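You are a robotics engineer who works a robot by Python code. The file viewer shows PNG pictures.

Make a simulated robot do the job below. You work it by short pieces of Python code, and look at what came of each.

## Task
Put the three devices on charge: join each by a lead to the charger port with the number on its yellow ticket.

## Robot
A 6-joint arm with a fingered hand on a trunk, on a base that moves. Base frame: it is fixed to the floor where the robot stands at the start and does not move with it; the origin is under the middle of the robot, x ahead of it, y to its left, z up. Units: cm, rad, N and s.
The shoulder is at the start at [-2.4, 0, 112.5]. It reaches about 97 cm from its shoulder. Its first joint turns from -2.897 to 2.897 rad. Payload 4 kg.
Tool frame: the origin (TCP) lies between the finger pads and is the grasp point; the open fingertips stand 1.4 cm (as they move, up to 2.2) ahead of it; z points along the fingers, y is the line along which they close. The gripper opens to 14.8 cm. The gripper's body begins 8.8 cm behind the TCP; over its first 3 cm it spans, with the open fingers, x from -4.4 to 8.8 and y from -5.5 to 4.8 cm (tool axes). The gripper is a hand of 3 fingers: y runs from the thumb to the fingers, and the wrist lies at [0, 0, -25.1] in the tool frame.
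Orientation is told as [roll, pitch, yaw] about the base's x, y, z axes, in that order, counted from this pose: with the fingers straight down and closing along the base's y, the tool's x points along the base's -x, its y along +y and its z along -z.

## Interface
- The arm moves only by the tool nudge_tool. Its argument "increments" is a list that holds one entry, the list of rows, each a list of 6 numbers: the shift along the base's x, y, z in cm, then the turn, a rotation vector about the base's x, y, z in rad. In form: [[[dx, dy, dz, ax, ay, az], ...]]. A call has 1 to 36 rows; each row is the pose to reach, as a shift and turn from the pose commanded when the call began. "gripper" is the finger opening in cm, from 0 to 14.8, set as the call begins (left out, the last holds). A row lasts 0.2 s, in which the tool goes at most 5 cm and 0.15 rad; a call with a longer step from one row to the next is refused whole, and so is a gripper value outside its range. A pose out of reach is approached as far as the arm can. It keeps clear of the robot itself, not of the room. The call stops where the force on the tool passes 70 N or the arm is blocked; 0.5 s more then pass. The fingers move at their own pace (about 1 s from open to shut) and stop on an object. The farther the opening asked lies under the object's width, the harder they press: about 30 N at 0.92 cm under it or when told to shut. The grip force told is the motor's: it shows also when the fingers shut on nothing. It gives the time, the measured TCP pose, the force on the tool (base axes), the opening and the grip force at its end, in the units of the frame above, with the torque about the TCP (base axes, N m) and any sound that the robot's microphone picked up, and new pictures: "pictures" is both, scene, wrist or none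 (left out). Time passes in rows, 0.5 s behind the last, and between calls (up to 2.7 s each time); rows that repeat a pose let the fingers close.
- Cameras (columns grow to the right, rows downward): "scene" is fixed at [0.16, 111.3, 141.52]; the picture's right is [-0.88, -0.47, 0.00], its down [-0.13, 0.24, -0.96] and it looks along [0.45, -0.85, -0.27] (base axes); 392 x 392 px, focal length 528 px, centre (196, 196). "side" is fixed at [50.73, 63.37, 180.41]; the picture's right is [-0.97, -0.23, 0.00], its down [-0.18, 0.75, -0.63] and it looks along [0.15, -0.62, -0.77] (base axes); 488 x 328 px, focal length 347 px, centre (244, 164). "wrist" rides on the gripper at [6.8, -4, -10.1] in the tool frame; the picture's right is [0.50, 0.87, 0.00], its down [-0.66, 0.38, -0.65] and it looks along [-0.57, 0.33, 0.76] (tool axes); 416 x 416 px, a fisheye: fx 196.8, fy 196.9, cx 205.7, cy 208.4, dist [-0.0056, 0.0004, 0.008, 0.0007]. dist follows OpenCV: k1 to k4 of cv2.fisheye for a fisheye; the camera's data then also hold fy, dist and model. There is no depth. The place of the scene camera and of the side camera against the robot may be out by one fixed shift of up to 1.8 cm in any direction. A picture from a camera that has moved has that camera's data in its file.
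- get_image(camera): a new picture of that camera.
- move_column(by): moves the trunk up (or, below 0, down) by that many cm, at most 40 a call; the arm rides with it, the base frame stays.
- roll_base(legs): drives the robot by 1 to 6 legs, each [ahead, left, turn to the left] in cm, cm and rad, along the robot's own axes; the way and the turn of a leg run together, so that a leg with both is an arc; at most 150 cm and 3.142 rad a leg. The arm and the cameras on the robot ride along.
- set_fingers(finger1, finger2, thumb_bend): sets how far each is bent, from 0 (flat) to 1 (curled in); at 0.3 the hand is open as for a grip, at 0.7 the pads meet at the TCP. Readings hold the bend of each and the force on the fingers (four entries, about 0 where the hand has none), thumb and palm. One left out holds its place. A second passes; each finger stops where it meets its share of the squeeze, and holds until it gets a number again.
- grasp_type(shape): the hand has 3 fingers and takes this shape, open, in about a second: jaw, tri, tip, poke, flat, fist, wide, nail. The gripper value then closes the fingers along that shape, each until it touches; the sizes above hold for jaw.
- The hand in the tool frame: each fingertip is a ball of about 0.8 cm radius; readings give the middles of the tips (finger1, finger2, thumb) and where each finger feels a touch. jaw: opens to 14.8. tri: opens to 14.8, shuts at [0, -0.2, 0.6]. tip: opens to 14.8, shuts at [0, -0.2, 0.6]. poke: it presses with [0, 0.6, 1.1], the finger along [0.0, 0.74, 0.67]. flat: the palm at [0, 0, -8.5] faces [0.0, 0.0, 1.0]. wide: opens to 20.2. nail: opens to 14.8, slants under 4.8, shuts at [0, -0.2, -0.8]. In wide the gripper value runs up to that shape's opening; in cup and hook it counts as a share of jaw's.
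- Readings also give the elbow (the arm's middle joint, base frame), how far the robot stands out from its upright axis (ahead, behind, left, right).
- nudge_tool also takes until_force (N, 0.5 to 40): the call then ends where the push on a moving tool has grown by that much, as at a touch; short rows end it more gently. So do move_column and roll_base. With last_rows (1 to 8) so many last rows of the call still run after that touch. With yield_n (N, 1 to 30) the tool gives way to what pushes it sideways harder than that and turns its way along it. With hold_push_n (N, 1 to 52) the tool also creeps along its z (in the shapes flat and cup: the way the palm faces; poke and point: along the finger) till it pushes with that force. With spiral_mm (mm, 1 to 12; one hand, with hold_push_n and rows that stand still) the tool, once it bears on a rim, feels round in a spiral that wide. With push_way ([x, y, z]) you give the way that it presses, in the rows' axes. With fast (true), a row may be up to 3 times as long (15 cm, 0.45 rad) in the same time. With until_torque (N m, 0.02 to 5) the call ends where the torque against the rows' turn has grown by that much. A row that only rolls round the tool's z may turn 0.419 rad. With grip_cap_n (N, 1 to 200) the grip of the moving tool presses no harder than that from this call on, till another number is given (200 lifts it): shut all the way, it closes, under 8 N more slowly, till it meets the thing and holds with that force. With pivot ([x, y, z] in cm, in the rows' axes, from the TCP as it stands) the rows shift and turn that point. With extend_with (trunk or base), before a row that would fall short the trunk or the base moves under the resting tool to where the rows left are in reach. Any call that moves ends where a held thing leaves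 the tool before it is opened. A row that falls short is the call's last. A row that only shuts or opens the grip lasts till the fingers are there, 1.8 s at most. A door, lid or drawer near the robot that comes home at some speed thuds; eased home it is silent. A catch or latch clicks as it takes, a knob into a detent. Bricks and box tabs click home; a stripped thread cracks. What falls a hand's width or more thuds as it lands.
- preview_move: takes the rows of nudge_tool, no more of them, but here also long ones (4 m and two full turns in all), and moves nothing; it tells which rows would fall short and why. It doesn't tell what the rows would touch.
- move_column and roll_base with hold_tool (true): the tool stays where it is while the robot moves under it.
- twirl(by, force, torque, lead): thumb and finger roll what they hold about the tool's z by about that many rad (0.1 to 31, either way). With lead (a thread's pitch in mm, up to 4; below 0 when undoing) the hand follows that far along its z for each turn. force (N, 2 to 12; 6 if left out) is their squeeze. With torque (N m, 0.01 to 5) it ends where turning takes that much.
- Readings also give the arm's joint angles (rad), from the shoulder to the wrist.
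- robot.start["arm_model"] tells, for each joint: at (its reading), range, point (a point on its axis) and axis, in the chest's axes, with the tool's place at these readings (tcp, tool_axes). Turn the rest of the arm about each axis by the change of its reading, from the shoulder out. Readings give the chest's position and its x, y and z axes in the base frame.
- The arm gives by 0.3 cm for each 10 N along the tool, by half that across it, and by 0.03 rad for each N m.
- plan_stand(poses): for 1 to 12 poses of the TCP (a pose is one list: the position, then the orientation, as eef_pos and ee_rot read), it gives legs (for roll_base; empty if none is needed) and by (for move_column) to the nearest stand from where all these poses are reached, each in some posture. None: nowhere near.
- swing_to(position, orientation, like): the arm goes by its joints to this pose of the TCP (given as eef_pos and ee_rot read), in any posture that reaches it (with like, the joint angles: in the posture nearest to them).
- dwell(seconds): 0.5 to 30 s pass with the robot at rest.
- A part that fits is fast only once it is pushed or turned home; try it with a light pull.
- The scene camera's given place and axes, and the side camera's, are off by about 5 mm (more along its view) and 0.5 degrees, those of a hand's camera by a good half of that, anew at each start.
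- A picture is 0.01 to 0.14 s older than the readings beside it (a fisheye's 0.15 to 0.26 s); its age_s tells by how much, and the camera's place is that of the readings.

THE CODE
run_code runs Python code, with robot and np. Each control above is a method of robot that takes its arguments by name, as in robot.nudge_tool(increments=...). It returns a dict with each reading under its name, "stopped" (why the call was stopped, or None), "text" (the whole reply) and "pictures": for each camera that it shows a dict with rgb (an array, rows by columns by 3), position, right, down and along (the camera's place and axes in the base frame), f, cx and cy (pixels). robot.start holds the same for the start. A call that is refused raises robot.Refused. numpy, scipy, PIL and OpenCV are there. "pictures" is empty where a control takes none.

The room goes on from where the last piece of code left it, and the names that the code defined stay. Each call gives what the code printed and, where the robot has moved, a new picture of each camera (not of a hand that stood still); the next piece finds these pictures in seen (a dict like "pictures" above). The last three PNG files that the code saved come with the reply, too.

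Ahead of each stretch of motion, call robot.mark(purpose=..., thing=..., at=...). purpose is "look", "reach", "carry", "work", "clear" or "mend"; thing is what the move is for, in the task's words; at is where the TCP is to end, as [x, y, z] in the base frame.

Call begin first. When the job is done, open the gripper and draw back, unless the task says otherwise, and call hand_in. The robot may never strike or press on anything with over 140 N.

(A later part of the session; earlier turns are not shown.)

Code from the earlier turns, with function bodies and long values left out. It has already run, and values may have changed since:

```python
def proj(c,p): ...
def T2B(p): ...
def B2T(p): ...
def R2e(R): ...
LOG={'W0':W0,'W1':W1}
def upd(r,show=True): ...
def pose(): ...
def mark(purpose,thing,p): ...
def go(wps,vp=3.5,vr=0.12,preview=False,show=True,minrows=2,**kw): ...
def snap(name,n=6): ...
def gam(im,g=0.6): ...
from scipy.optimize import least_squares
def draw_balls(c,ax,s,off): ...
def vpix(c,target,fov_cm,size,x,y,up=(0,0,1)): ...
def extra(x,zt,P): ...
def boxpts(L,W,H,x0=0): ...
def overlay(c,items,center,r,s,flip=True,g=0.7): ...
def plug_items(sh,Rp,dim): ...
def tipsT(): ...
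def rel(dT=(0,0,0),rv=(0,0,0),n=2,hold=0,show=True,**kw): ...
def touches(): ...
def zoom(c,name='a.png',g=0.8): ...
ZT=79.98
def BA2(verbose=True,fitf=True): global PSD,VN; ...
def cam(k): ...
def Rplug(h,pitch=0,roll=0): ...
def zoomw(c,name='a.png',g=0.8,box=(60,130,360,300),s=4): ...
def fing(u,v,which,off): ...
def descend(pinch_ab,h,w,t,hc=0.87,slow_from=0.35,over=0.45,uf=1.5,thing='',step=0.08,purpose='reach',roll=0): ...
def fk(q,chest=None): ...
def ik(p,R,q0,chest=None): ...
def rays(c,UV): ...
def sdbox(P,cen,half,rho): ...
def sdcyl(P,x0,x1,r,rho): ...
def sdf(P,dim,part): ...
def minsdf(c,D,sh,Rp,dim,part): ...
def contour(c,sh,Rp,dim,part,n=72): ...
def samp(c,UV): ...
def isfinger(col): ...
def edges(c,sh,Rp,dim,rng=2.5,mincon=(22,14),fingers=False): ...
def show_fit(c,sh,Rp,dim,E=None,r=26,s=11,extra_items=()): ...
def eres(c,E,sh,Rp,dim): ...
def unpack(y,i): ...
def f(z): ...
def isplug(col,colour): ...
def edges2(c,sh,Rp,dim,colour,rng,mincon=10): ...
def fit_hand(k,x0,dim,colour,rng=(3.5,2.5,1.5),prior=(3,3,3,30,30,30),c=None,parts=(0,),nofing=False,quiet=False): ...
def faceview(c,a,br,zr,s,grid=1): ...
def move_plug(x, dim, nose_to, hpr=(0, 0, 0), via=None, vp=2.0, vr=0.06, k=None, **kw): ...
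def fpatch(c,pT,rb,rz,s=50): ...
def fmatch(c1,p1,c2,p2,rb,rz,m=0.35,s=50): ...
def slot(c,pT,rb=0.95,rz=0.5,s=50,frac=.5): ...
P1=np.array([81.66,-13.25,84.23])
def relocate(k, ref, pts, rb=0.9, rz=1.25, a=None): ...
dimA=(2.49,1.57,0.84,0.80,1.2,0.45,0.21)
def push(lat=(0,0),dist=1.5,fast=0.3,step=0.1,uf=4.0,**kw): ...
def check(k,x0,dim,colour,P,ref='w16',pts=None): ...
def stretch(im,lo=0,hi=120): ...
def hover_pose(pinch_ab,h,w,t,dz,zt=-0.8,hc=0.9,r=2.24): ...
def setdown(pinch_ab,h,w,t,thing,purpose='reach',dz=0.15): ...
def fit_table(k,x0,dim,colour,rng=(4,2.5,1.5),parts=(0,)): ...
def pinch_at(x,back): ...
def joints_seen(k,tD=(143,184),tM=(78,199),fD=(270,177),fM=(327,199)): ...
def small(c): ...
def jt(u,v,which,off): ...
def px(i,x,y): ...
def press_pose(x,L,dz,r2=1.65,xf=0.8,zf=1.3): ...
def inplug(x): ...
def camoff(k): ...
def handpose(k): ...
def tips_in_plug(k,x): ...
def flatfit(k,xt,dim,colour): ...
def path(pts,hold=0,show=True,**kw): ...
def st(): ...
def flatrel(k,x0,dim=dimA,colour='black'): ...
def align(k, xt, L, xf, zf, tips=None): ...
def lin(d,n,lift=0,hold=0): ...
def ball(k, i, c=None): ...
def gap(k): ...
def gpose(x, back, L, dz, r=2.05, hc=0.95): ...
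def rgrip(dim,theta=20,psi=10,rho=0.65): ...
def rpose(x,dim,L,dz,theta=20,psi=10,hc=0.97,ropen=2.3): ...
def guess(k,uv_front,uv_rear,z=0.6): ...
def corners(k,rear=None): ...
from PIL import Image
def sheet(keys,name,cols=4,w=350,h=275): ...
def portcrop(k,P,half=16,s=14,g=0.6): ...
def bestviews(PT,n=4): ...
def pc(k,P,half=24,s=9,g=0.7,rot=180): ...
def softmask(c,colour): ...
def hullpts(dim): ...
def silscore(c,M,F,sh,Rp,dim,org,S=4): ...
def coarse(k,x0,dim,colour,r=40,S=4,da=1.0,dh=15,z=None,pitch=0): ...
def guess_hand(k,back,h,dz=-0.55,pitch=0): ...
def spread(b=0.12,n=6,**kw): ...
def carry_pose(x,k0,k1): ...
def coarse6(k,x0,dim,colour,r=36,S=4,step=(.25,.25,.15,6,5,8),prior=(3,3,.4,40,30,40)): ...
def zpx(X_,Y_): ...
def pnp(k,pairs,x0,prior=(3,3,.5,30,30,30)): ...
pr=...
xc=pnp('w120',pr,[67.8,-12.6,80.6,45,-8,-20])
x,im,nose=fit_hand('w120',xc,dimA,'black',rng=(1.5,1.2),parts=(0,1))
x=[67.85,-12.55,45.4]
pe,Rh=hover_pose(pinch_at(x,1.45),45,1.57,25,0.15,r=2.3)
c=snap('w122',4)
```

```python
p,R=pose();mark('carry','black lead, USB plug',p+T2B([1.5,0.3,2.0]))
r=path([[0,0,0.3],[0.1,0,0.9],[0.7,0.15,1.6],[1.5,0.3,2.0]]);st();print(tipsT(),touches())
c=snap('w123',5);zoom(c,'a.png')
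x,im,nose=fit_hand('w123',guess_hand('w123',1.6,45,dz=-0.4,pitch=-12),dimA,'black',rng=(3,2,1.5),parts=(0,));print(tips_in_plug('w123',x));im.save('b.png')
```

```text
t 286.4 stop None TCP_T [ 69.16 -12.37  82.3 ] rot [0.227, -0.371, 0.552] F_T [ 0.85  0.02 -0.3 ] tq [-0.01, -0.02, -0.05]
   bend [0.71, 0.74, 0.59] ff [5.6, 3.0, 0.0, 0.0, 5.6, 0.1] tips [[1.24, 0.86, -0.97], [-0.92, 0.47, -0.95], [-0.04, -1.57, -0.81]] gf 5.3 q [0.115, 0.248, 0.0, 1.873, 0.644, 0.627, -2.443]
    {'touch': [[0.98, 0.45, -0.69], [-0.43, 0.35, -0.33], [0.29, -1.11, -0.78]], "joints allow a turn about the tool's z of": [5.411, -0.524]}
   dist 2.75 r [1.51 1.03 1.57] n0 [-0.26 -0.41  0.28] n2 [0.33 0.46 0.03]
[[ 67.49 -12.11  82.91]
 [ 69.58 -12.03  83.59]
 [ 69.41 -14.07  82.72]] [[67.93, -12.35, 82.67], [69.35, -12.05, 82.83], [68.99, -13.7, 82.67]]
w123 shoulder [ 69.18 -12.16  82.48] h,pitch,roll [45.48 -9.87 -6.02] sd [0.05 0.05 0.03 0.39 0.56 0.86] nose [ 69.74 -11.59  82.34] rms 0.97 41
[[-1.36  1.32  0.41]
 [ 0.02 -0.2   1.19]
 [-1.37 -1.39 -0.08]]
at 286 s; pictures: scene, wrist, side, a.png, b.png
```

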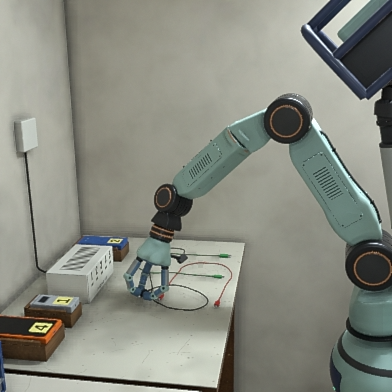

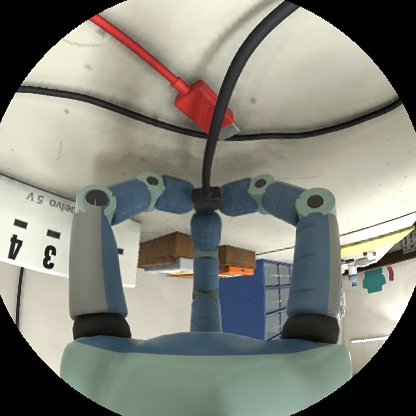

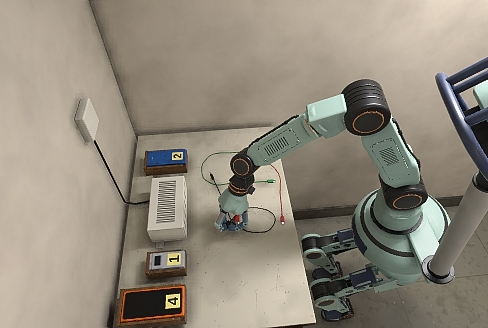

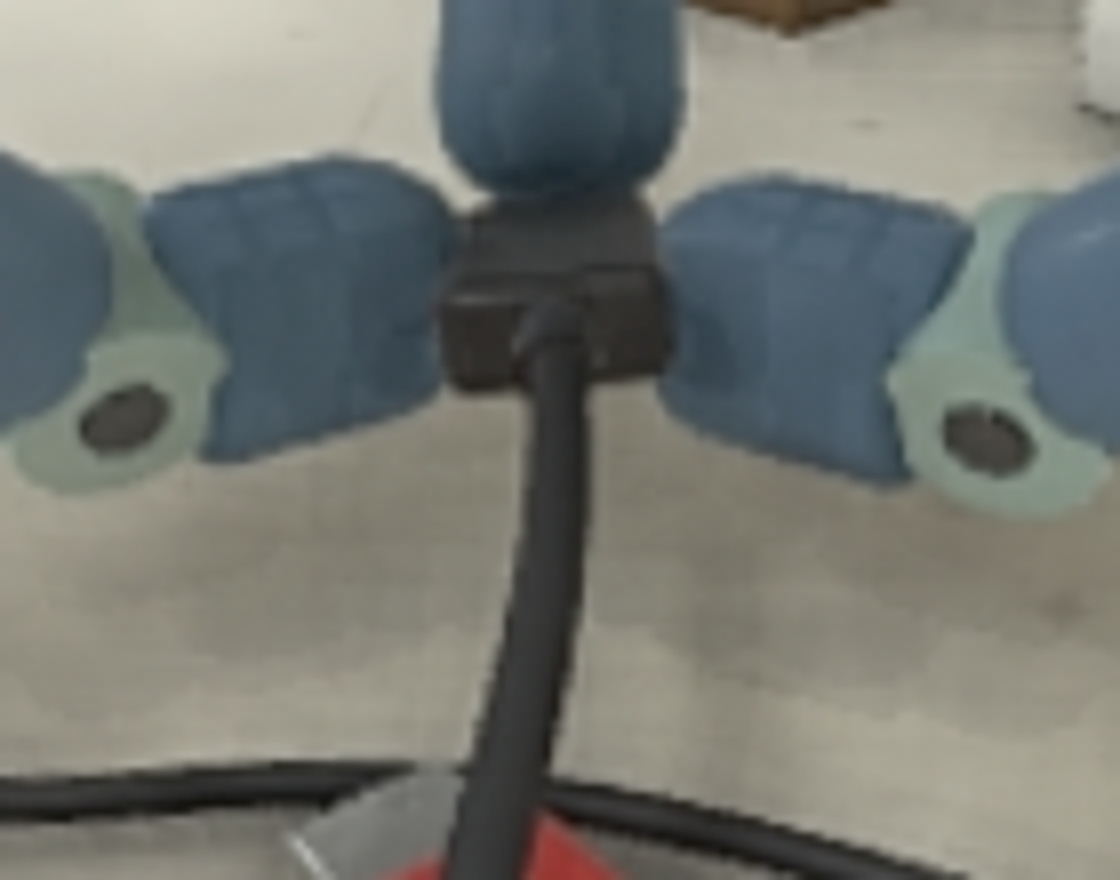

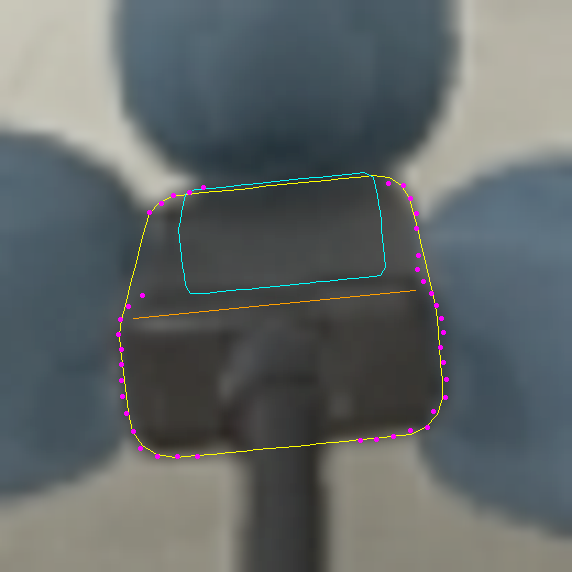

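```python
rows,pe=move_plug(x,dimA,[71.6,-13.2,82.3],(0,-6,0),vp=0.9,vr=0.1,k='w123')
mark('carry','black lead, USB plug',pe);print(len(rows))
r=upd(robot.nudge_tool(increments=[rows],grip_cap_n=12));st();print(tipsT(),touches())
c=snap('w124',5);zoom(c,'a.png')
x,im,nose=fit_hand('w124',carry_pose(x,'w123','w124'),dimA,'black',rng=(3,2,1.5),parts=(0,));print(tips_in_plug('w124',x));im.save('b.png')
```

```text
11
t 288.9 stop None TCP_T [ 70.66 -13.09  82.31] rot [0.36, -0.367, -0.299] F_T [ 0.16 -0.16  0.6 ] tq [-0.01, -0.03, -0.03]
   bend [0.72, 0.74, 0.59] ff [6.4, 3.7, 0.0, 0.1, 6.0, 0.0] tips [[1.24, 0.86, -0.83], [-0.92, 0.47, -0.95], [-0.03, -1.58, -0.87]] gf 7.0 q [0.014, 0.192, 0.0, 2.002, 0.414, 0.248, -1.401]
    {'touch': [[0.79, 0.39, -0.71], [-0.29, 0.43, -0.36], [0.29, -1.18, -0.83]], "joints allow a turn about the tool's z of": [4.363, -1.571]}
   dist 2.75 r [1.51 1.03 1.58] n0 [-0.45 -0.47  0.12] n2 [0.32 0.4  0.04]
[[ 69.71 -11.76  82.87]
 [ 71.11 -13.29  83.62]
 [ 69.55 -14.49  82.56]] [[69.9, -12.39, 82.78], [70.9, -12.92, 82.87], [69.51, -13.98, 82.54]]
w124 shoulder [ 70.79 -13.23  82.28] h,pitch,roll [-0.51 -6.58  0.26] sd [0.07 0.01 0.03 0.41 0.56 0.82] nose [ 71.59 -13.23  82.18] rms 0.8 37
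[[-1.28  1.33  0.28]
 [ 0.03 -0.19  1.19]
 [-1.39 -1.41 -0.04]]
at 289 s; pictures: scene, wrist, side, a.png, b.png
```

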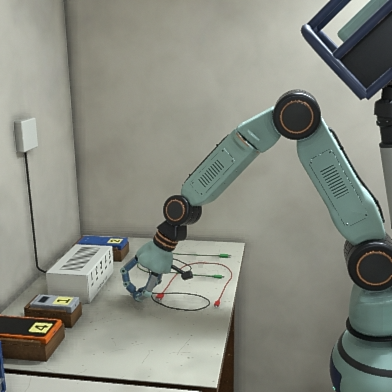

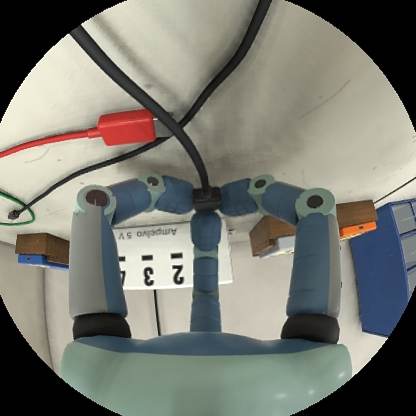

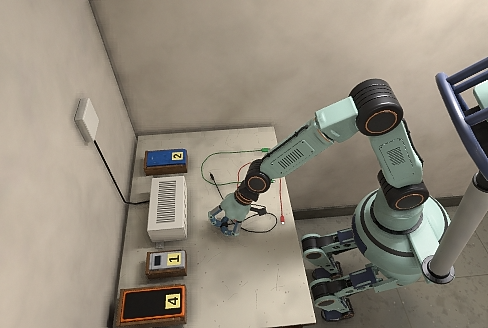

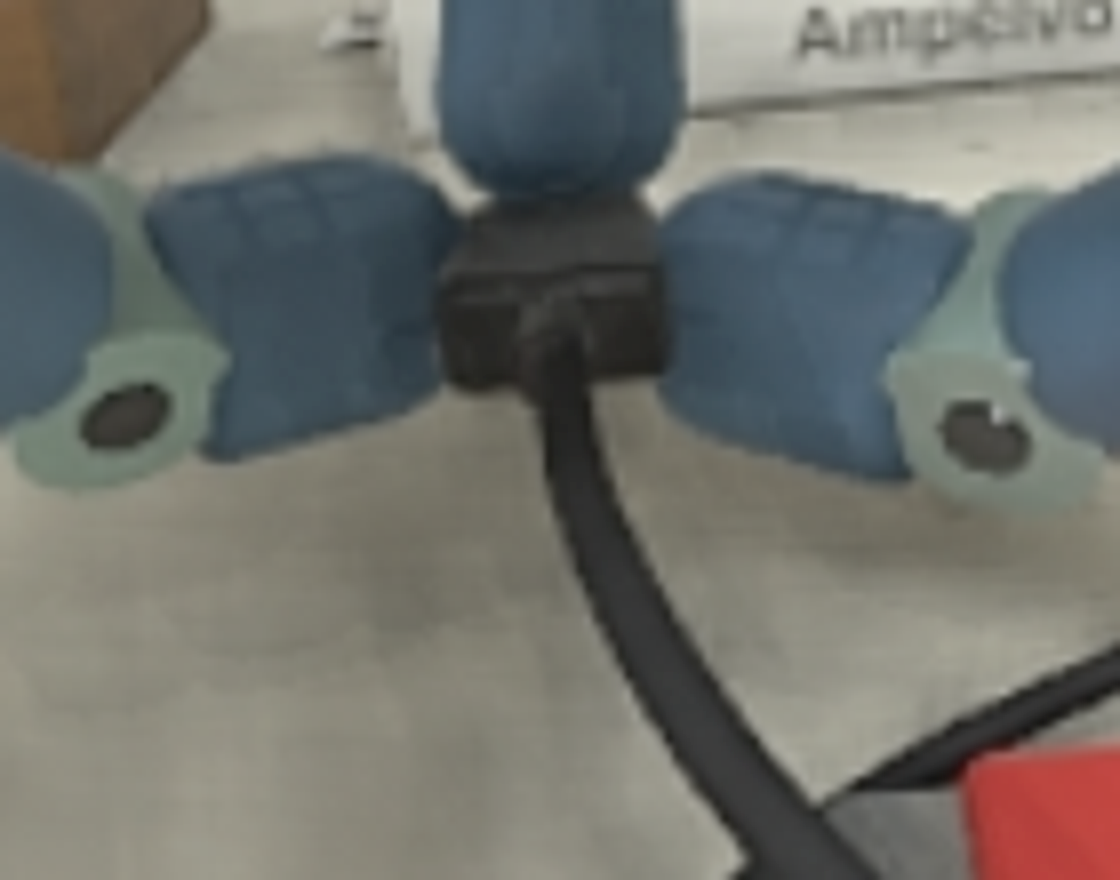

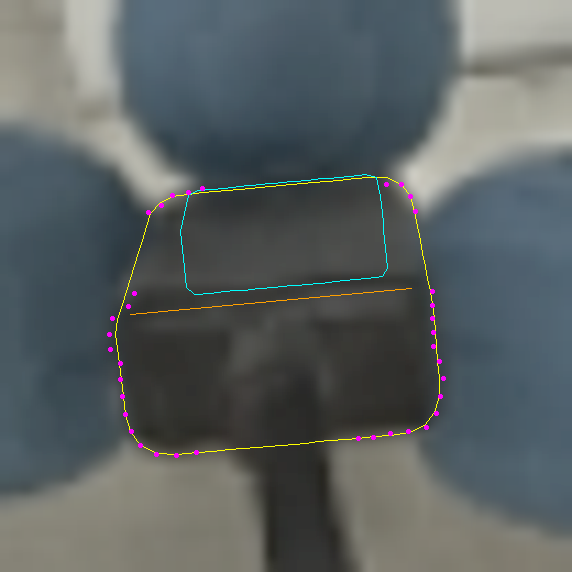

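```python
for i in range(3):
    r=upd(robot.set_fingers(finger2=0.2),False);print(r['t'],r['bend'],r['finger forces'],r['stopped'],r['fingertips']);st()
    if r['finger forces'][0]<3 or r['stopped']:break
c=snap('w125',5);zoom(c,'a.png')
x,im,nose=fit_hand('w125',x,dimA,'black',rng=(3,2,1.5),parts=(0,));print(tips_in_plug('w125',x));im.save('b.png')
```

```text
290.1 [0.72, 0.59, 0.59] [6.7, 0.0, 0.1, 0.0, 6.6, 0.0] None [[1.03, 0.89, -0.94], [-2.75, 1.56, -0.23], [-0.03, -1.58, -0.87]]
   dist 2.69 r [1.36 3.16 1.58] n0 [-0.24 -0.53  0.17] n2 [0.26 0.48 0.11]
291.4 [0.72, 0.43, 0.61] [6.5, 0.1, 0.0, 0.0, 6.4, 0.0] None [[1.03, 0.89, -0.94], [-4.99, 2.91, 0.23], [-0.06, -1.57, -0.8]]
   dist 2.69 r [1.36 5.78 1.57] n0 [-0.19 -0.46 -0.03] n2 [0.38 0.57 0.06]
292.4 [0.72, 0.38, 0.6] [7.3, 0.0, 0.0, 0.1, 7.1, 0.0] None [[1.16, 1.01, -0.9], [-5.78, 3.34, 0.44], [0.0, -1.51, -0.82]]
   dist 2.78 r [1.54 6.68 1.51] n0 [-0.26 -0.51  0.08] n2 [0.33 0.5  0.02]
w125 shoulder [ 70.89 -13.28  82.39] h,pitch,roll [-3.08 -2.82  3.81] sd [0.07 0.02 0.02 0.44 0.44 0.68] nose [ 71.69 -13.33  82.35] rms 0.68 51
[[-1.34  1.42  0.29]
 [ 5.55  0.18  2.81]
 [-1.39 -1.34 -0.01]]
at 292 s; pictures: scene, wrist, side, a.png, b.png
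```

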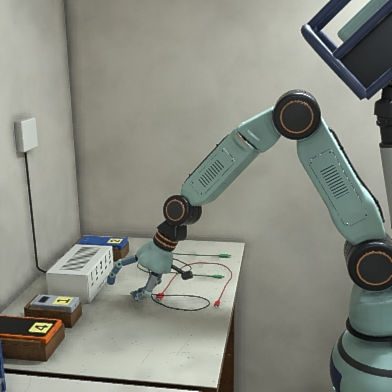

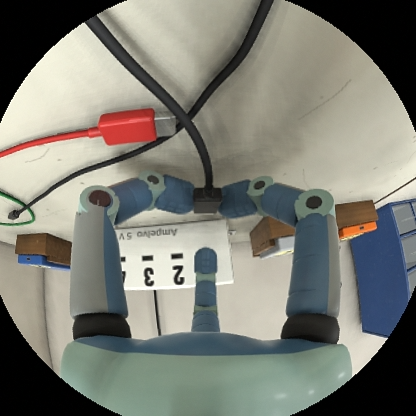

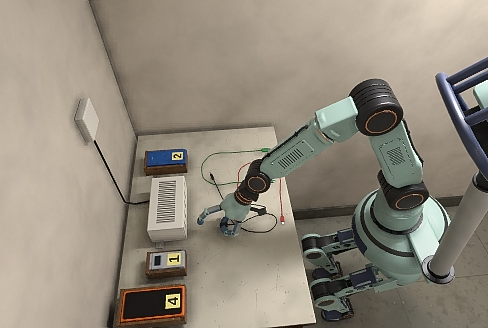

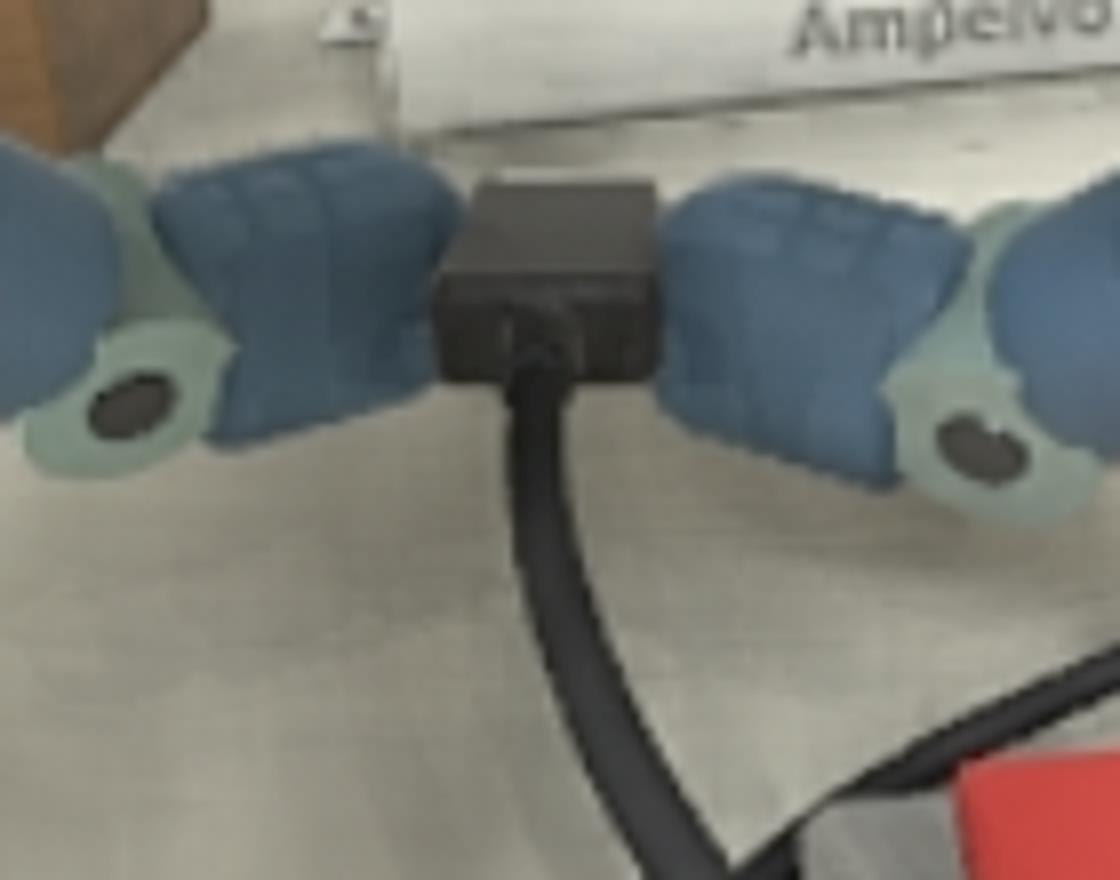

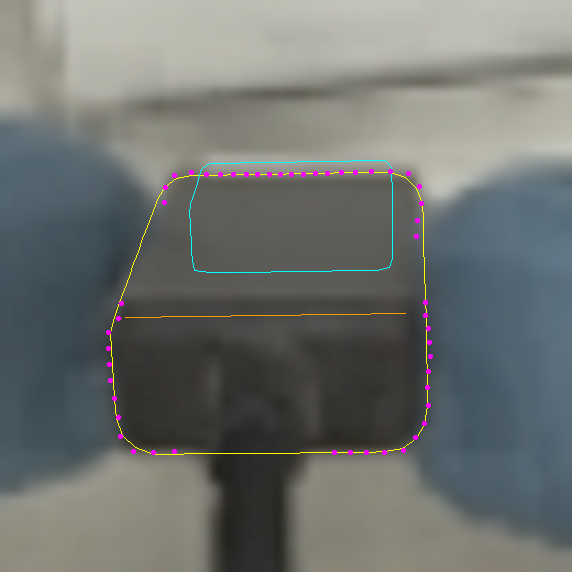

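```python
for i in range(4):
    r=upd(robot.set_fingers(finger2=0.05),False);print(r['t'],r['bend'],r['finger forces'],r['stopped'],r['fingertips']);st()
    t2=np.array(r['fingertips'][1])
    if r['finger forces'][0]<4 or r['stopped'] or np.hypot(*t2[:2])>9.4:break
c=snap('w126',6);zoom(c,'a.png')
x,im,nose=fit_hand('w126',x,dimA,'black',rng=(3,2,1.5),parts=(0,));print(tips_in_plug('w126',x));im.save('b.png')
```

```text
293.4 [0.72, 0.26, 0.58] [7.4, 0.1, 0.0, 0.1, 7.1, 0.1] None [[1.16, 1.01, -0.9], [-7.57, 4.38, -0.12], [0.0, -1.51, -0.82]]
   dist 2.78 r [1.54 8.75 1.51] n0 [-0.28 -0.51  0.13] n2 [0.3  0.54 0.  ]
294.3 [0.72, 0.17, 0.99] [7.3, 0.0, 0.0, 0.0, 7.0, 0.0] None [[1.12, 0.98, -0.88], [-8.44, 4.92, -0.51], [-0.03, -1.45, -0.92]]
   dist 2.69 r [1.49 9.77 1.45] n0 [-0.23 -0.57  0.13] n2 [0.44 0.41 0.07]
w126 shoulder [ 70.75 -13.25  82.36] h,pitch,roll [-2.02 -5.39  4.43] sd [0.06 0.02 0.02 0.6  0.41 0.76] nose [ 71.55 -13.27  82.28] rms 0.71 45
[[-1.16  1.37  0.26]
 [ 7.6   0.13  5.62]
 [-1.28 -1.31  0.1 ]]
at 294 s; pictures: scene, wrist, side, a.png, b.png
```

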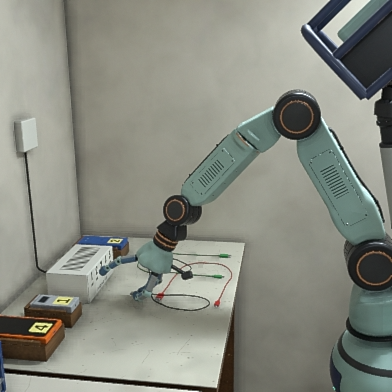

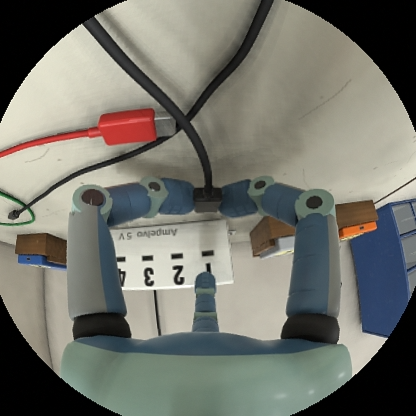

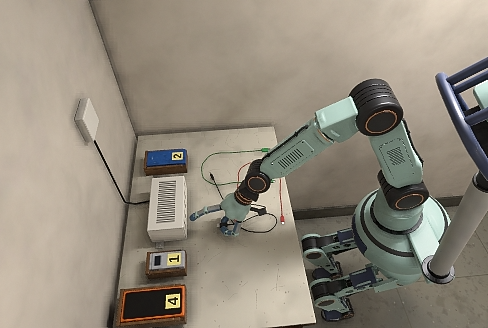

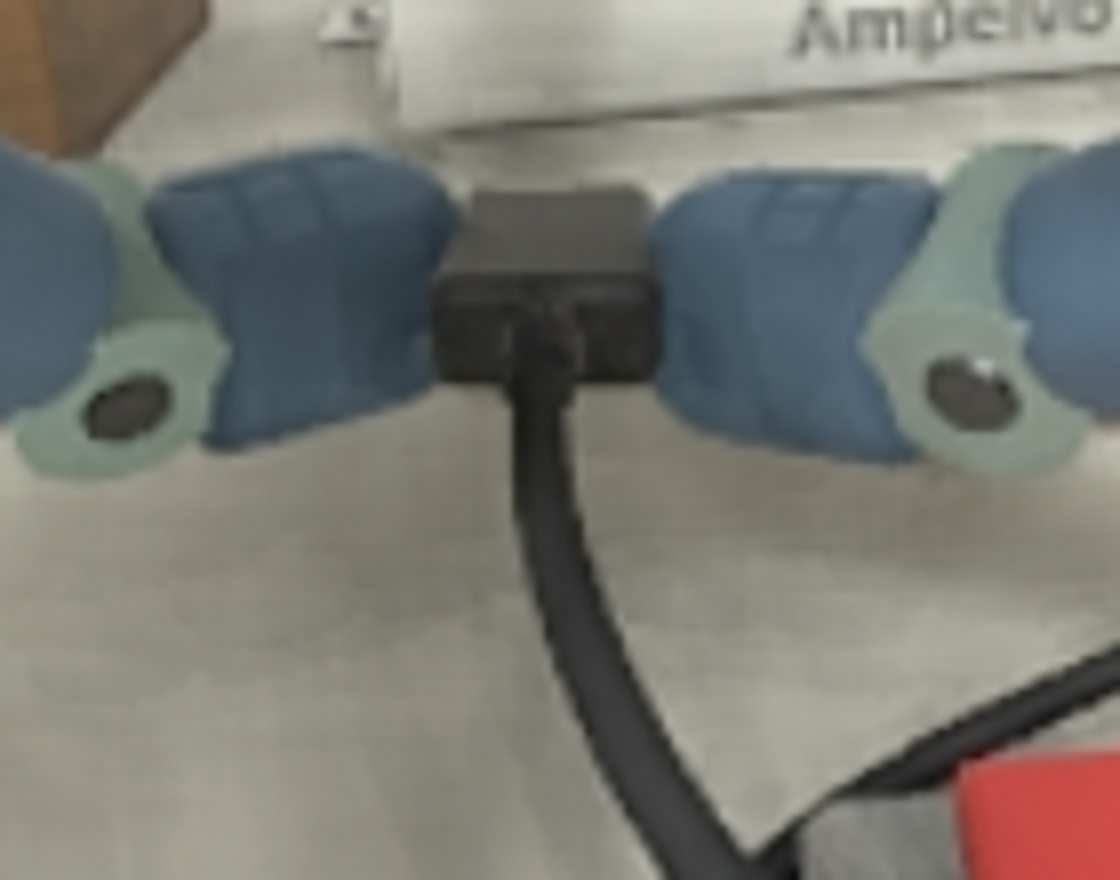

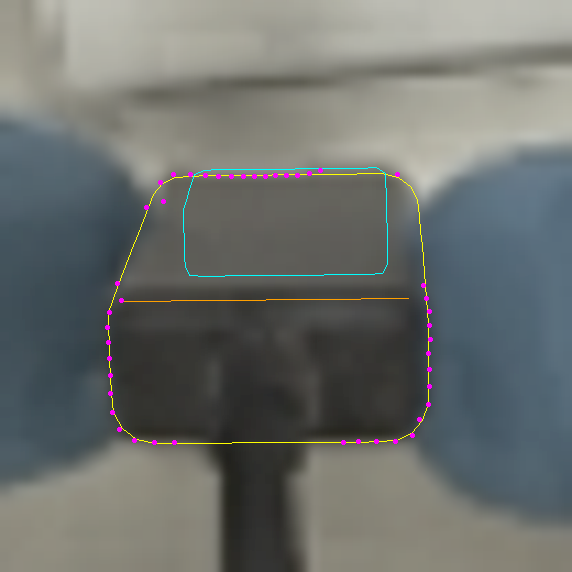

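```python
rows,pe=move_plug(x,dimA,[80.6,-13.25,84.25],(0,0,0),via=[[73.0,-13.25,84.1]],vp=1.1,vr=0.04,k='w126')
mark('carry','black lead, USB plug',pe);print(len(rows))
r=upd(robot.nudge_tool(increments=[rows]));st()
c=snap('w127',8)
x=check('w127',carry_pose(x,'w126','w127'),dimA,'black',P1);print(tips_in_plug('w127',x))
```

```text
13
t 297.4 stop None TCP_T [ 79.62 -13.2   84.08] rot [0.346, -0.491, -0.258] F_T [ 0.35  0.09 -0.7 ] tq [-0.01, 0.03, 0.01]
   bend [0.72, 0.16, 0.57] ff [7.2, 0.0, 0.1, 0.0, 6.9, 0.0] tips [[1.12, 0.98, -0.88], [-8.64, 4.8, -0.5], [-0.03, -1.45, -0.92]] gf 6.9 q [-0.016, 0.332, 0.0, 1.731, 0.105, 0.272, -1.15]
    {'touch': [[0.92, 0.52, -0.77], None, [0.31, -1.02, -0.81]], "joints allow a turn about the tool's z of": [4.189, -1.92]}
   dist 2.69 r [1.49 9.88 1.45] n0 [-0.2  -0.46  0.11] n2 [0.34 0.43 0.11]
w127 shoulder [ 80.05 -13.1   84.34] h,pitch,roll [ 0.37  2.17 -0.31] sd [0.07 0.03 0.02 0.74 0.47 0.81] nose [ 80.85 -13.1   84.37] rms 1.56 50
   [ 81.66 -13.23  86.47] [-0.02 -0.06] 0.97
   [ 81.66 -16.81  86.47] [-0.02 -0.04] 0.98
port seen at [ 81.66 -13.27  84.18] nose-port [-0.81  0.17  0.19]
[[-1.3   1.34  0.3 ]
 [ 7.75 -0.22  5.37]
 [-1.45 -1.34  0.13]]
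at 297 s; pictures: scene, wrist, side, b.png, a.png
```

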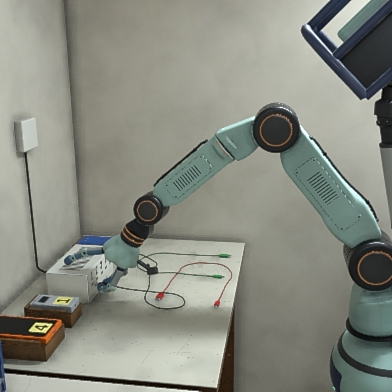

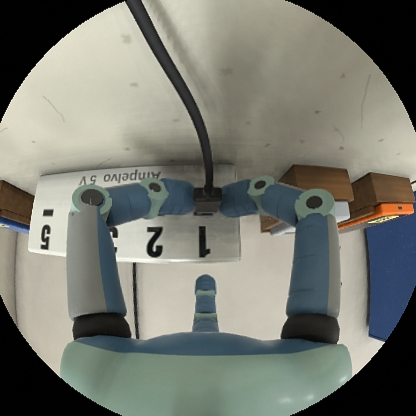

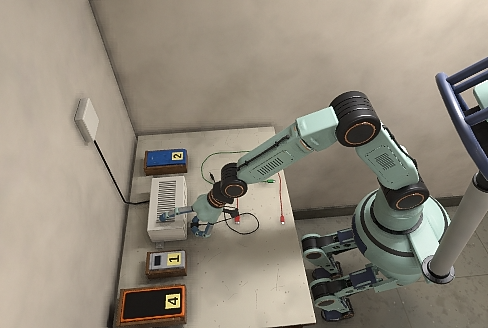

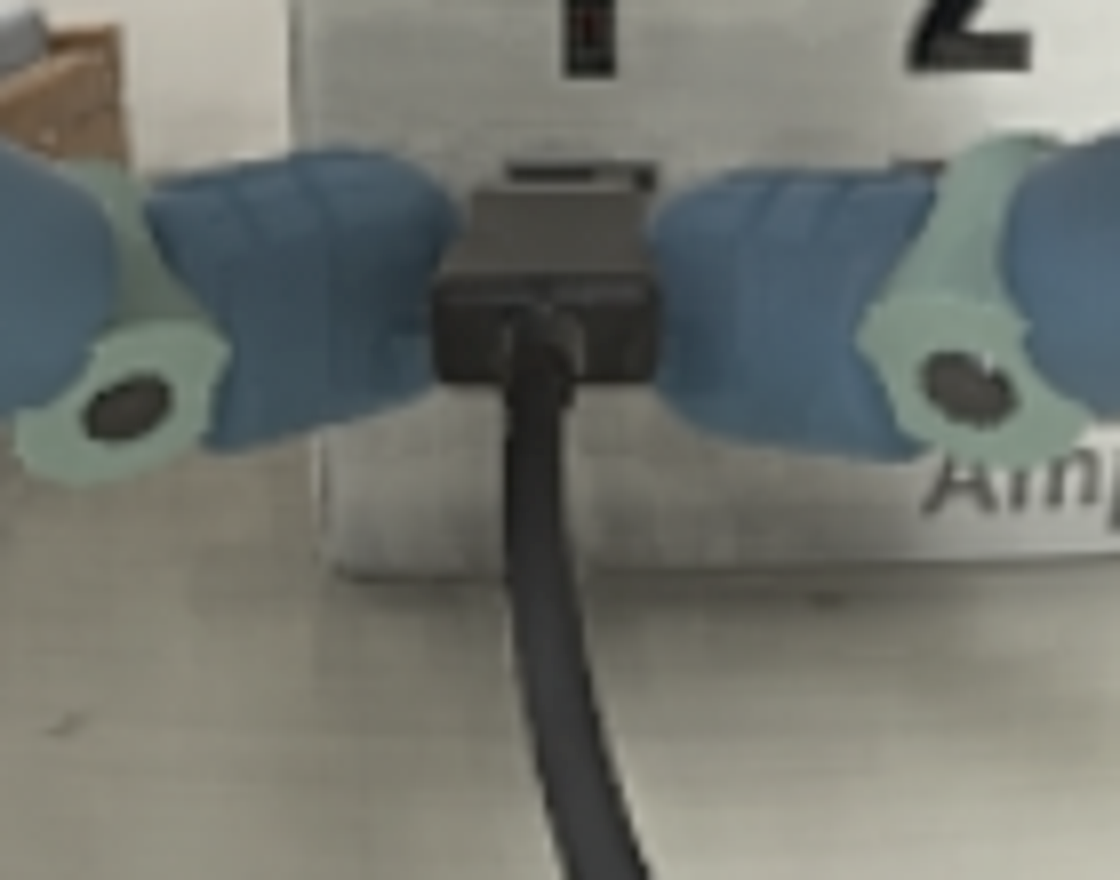

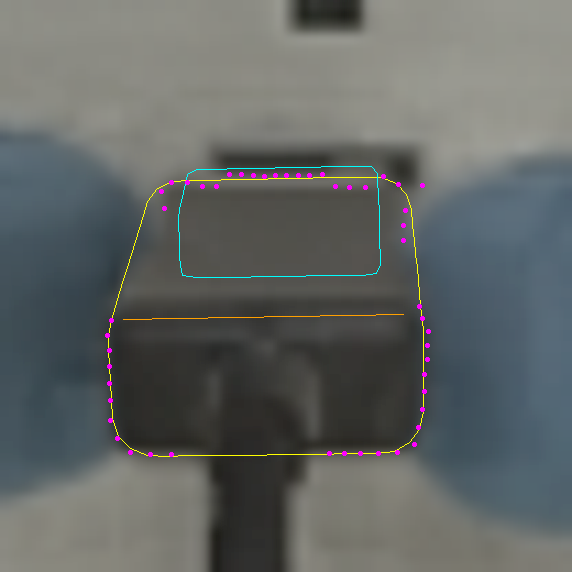

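```python
def onface(k,X_,Y_,a):
    c=cam(k);u=zpx(X_,Y_);d=B2T(rays(c,np.array([u]))[0]);o=B2T(c['position']);return o+d*(a-o[0])/d[0]
def bigzoom(k,box,name='a.png',s=24,g=0.7):
    # box in flipped pixel coords
    im=Image.fromarray(np.ascontiguousarray(LOG[k]['rgb'][::-1,::-1])).crop(box);im=gam(im.resize((im.width*s,im.height*s),Image.BICUBIC),g);im.save(name);return im
bigzoom('w127',(188,192,232,232))
F=LOG['w127']['rgb'][::-1,::-1].astype(float).mean(2)
np.set_printoptions(linewidth=220)
print(np.arange(198,226));print(F[197:208,198:226].astype(int))
x126=np.array([70.75,-13.25,82.36,-2.02,-5.39,4.43]);xa=carry_pose(x126,'w126','w127');print(xa)
def toflip(c,P):u=proj(c,P);return 415-u
c=cam('w127')
for xx in (xa,x):
    print([toflip(c,T2B(xx[:3])+Rplug(*xx[3:6])@q).round(2) for q in ([.8,.6,.225],[.8,-.6,.225],[0,.785,.42],[0,-.785,.42])])
print([toflip(c,T2B(np.array([81.66,-13.27,84.18])+q)).round(2) for q in ([0,.68,.3],[0,-.68,.3])])
```

```text
[198 199 200 201 202 203 204 205 206 207 208 209 210 211 212 213 214 215 216 217 218 219 220 221 222 223 224 225]
[[ 98  99 100 103 104 103 104 101 100  99  95  96  99 102 101 101 105 107 109 110 111 112 110 109 112 112 114 117]
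 [ 99  99  99 101 102  99 101  96  94  93  88  90  93  97  97  97 101 104 106 111 111 111 110 107 107 109 113 117]
 [101 101 103 101  95  88  90  90  90  90  91  92  93  93  95  94  94  95  99 111 109 109 109 108 109 113 116 116]
 [ 97  96  98  99  89  65  61  61  62  62  62  62  61  61  59  59  59  59  59  64  64  65  66  70  91 111 119 120]
 [ 97  97  94  93  82  52  29  27  26  26  26  26  25  26  25  25  40  49  50  51  51  39  32  45  83 107 117 114]
 [ 94  89  82  82  78  60  42  40  39  38  39  39  39  39  40  40  54  62  62  60  57  35  22  35  79 101 109 107]
 [ 84  72  65  67  72  73  72  73  73  73  74  73  74  74  74  74  75  76  74  69  63  45  32  41  78  93  98  97]
 [ 69  50  46  46  47  47  47  46  46  46  46  46  46  45  46  46  47  47  47  47  48  50  55  64  82  88  85  78]
 [ 64  49  48  48  48  47  46  45  46  46  46  46  46  46  46  45  46  46  47  46  47  50  58  73  82  78  74  71]
 [ 62  50  50  50  49  48  47  47  46  46  47  47  46  46  46  46  47  48  48  48  48  50  59  77  74  70  68  69]
 [ 58  50  51  51  50  50  49  48  48  47  47  47  47  47  48  48  48  48  49  48  49  52  61  75  66  65  67  69]]
[ 79.89 -13.15  84.33  -0.2    0.02  -0.07]
[array([201.21, 202.78]), array([218.62, 202.55]), array([197.32, 202.83]), array([221.56, 202.51])]
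[array([200.56, 201.76]), array([217.8 , 201.42]), array([196.79, 202.23]), array([220.76, 201.76])]
[array([202.76, 200.67]), array([221.19, 200.43])]
at 297 s; pictures: a.png
```

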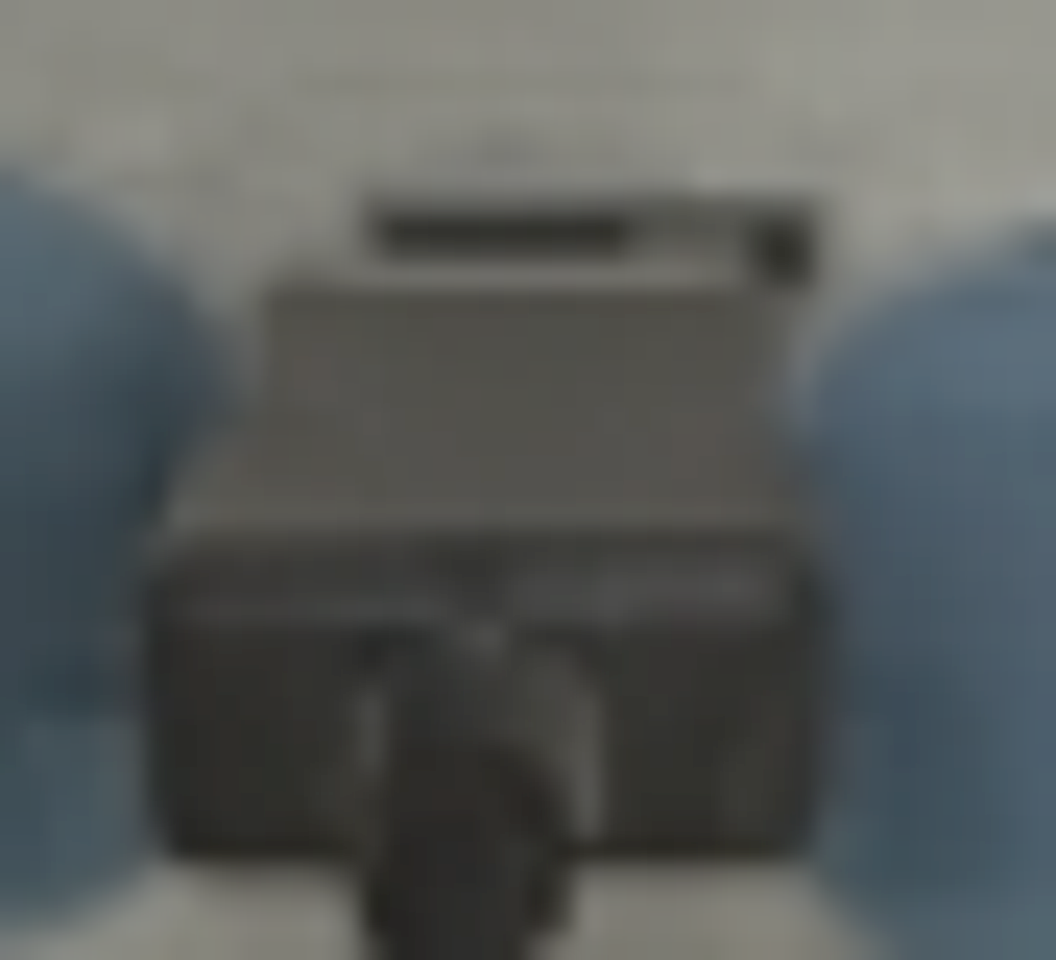

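```python
p0_,R=pose();mark('work','black lead, USB plug into port 1',p0_+T2B([1.8,-0.125,-0.155]))
r=push(lat=(-0.125,-0.155),dist=1.8,fast=0.6,step=0.1,uf=4.0);st()
print('moved',B2T(pose()[0]-p0_))
c=snap('w128',8);bigzoom('w128',(188,192,232,232))
F=LOG['w128']['rgb'][::-1,::-1].astype(float).mean(2);print(np.arange(198,226));print(F[197:208,198:226].astype(int))
```

```text
t 300.0 stop stopped in row 11: the force on the tool changed by as much as was asked; the commanded pose now lies on the row's line, as far along as the tool got TCP_T [ 80.81 -13.37  83.97] rot [0.348, -0.491, -0.258] F_T [-0.52 -1.2  -0.5 ] tq [0.01, 0.0, 0.0]
   bend [0.72, 0.16, 0.57] ff [6.8, 0.0, 0.0, 0.0, 6.6, 0.0] tips [[1.23, 0.87, -0.82], [-8.64, 4.8, -0.5], [-0.03, -1.45, -0.92]] gf 6.7 q [-0.012, 0.356, 0.0, 1.689, 0.106, 0.29, -1.154]
    {'touch': [[0.9, 0.37, -0.67], None, [0.27, -1.09, -0.76]], "joints allow a turn about the tool's z of": [4.189, -1.92], 'stopped in row 11': "the force on the tool changed by as much as was asked; the commanded pose now lies on the row's line, as far along as the tool got"}
[[ 79.79 -12.04  84.33]
 [ 88.73 -13.45  89.9 ]
 [ 79.76 -14.68  84.31]] [[79.92, -12.63, 84.21], None, [79.77, -14.21, 84.14]]
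   dist 2.64 r [1.51 9.88 1.45] n0 [-0.33 -0.5   0.15] n2 [0.3  0.36 0.16]
moved [ 1.19 -0.17 -0.11]
[198 199 200 201 202 203 204 205 206 207 208 209 210 211 212 213 214 215 216 217 218 219 220 221 222 223 224 225]
[[88 88 87 88 89 89 89 87 85 81 82 81 80 79 79 81 84 86 86 88 86 86 85 87 92 91 91 90]
 [89 87 86 85 86 86 86 84 80 77 74 74 74 74 73 74 78 81 83 87 84 85 86 86 89 90 92 92]
 [92 88 87 86 85 83 83 82 81 78 72 72 72 71 72 71 74 78 82 86 88 89 90 89 89 91 93 94]
 [80 79 86 83 78 78 78 77 76 75 73 73 72 71 71 74 74 77 80 81 83 85 87 90 89 90 92 93]
 [79 74 76 74 72 71 71 69 69 69 68 67 66 65 66 67 68 69 69 71 72 71 71 74 76 81 85 87]
 [79 71 64 57 53 53 52 52 50 50 49 48 47 47 47 47 47 47 46 46 48 49 53 63 71 75 78 82]
 [77 66 52 41 33 33 33 35 35 34 33 34 33 33 32 32 31 29 26 26 25 32 44 61 71 72 74 79]
 [77 62 48 39 36 37 37 51 59 59 58 60 60 60 60 61 62 56 46 45 45 44 49 62 73 72 74 76]
 [63 50 45 43 42 43 41 45 47 47 47 48 48 48 48 49 49 47 45 46 46 45 50 64 77 72 70 70]
 [57 45 44 44 44 44 43 44 44 43 43 44 44 44 45 44 46 45 46 47 46 46 52 65 72 69 66 67]
 [54 44 45 45 45 44 45 45 44 45 45 45 45 46 46 46 47 47 47 47 47 49 57 67 66 63 64 66]]
at 300 s; pictures: scene, wrist, side, a.png
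```

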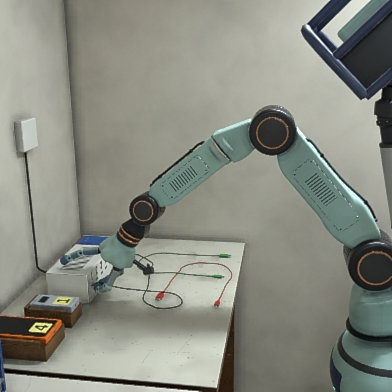

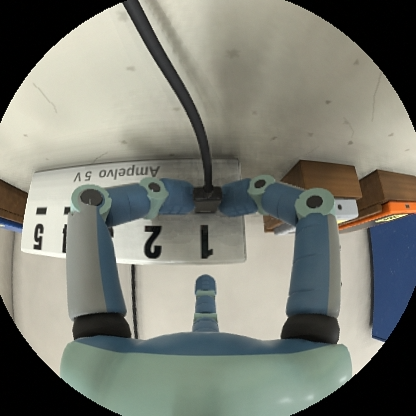

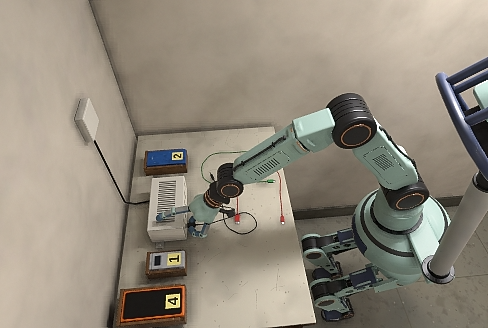

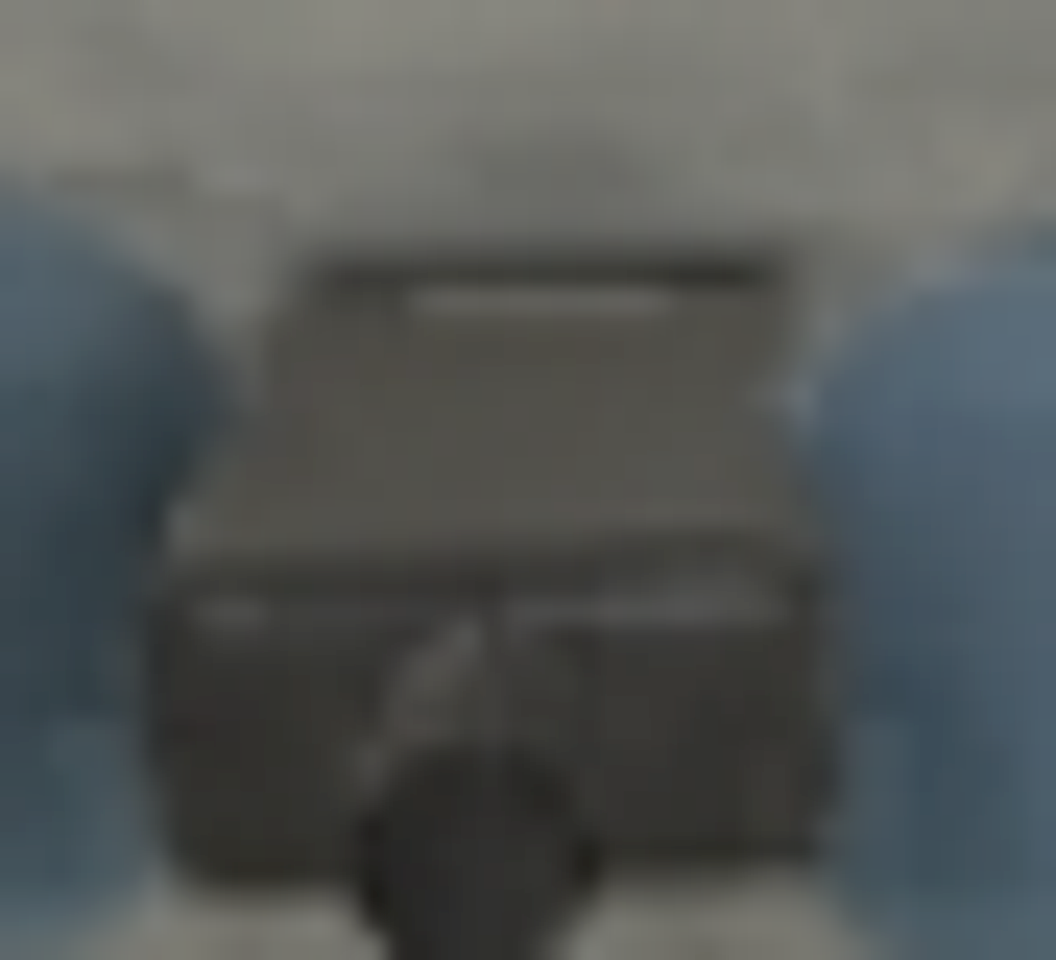

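```python
def step(d,name=None,lat=(0,0),show=True):
    r=path([[d*.6,lat[0]*.6,lat[1]*.6],[d,lat[0],lat[1]]],hold=1,show=False)
    mf=B2T(r.get('mean force') or r['contact_force'])
    print('t',r['t'],r['stopped'],'TCP',B2T(np.array(r['eef_pos'])),'F',B2T(r['contact_force']),'mean',mf,'ff',r['finger forces'],r['fingertips'][0],r['fingertips'][2],[l for l in r['text'].split('\n') if 'sound' in l or 'hear' in l])
    if name:snap(name,6)
    return r
r=step(0.25,'w129')
bigzoom('w129',(188,192,232,236))
```

```text
t 300.6 None TCP [ 80.93 -13.34  83.91] F [-5.6   0.03 -0.4 ] mean [-5.6   0.03 -0.4 ] ff [7.1, 0.0, 0.0, 0.0, 7.4, 0.0] [1.17, 0.83, -0.78] [-0.03, -1.45, -0.92] []
at 301 s; pictures: scene, wrist, side, a.png
```

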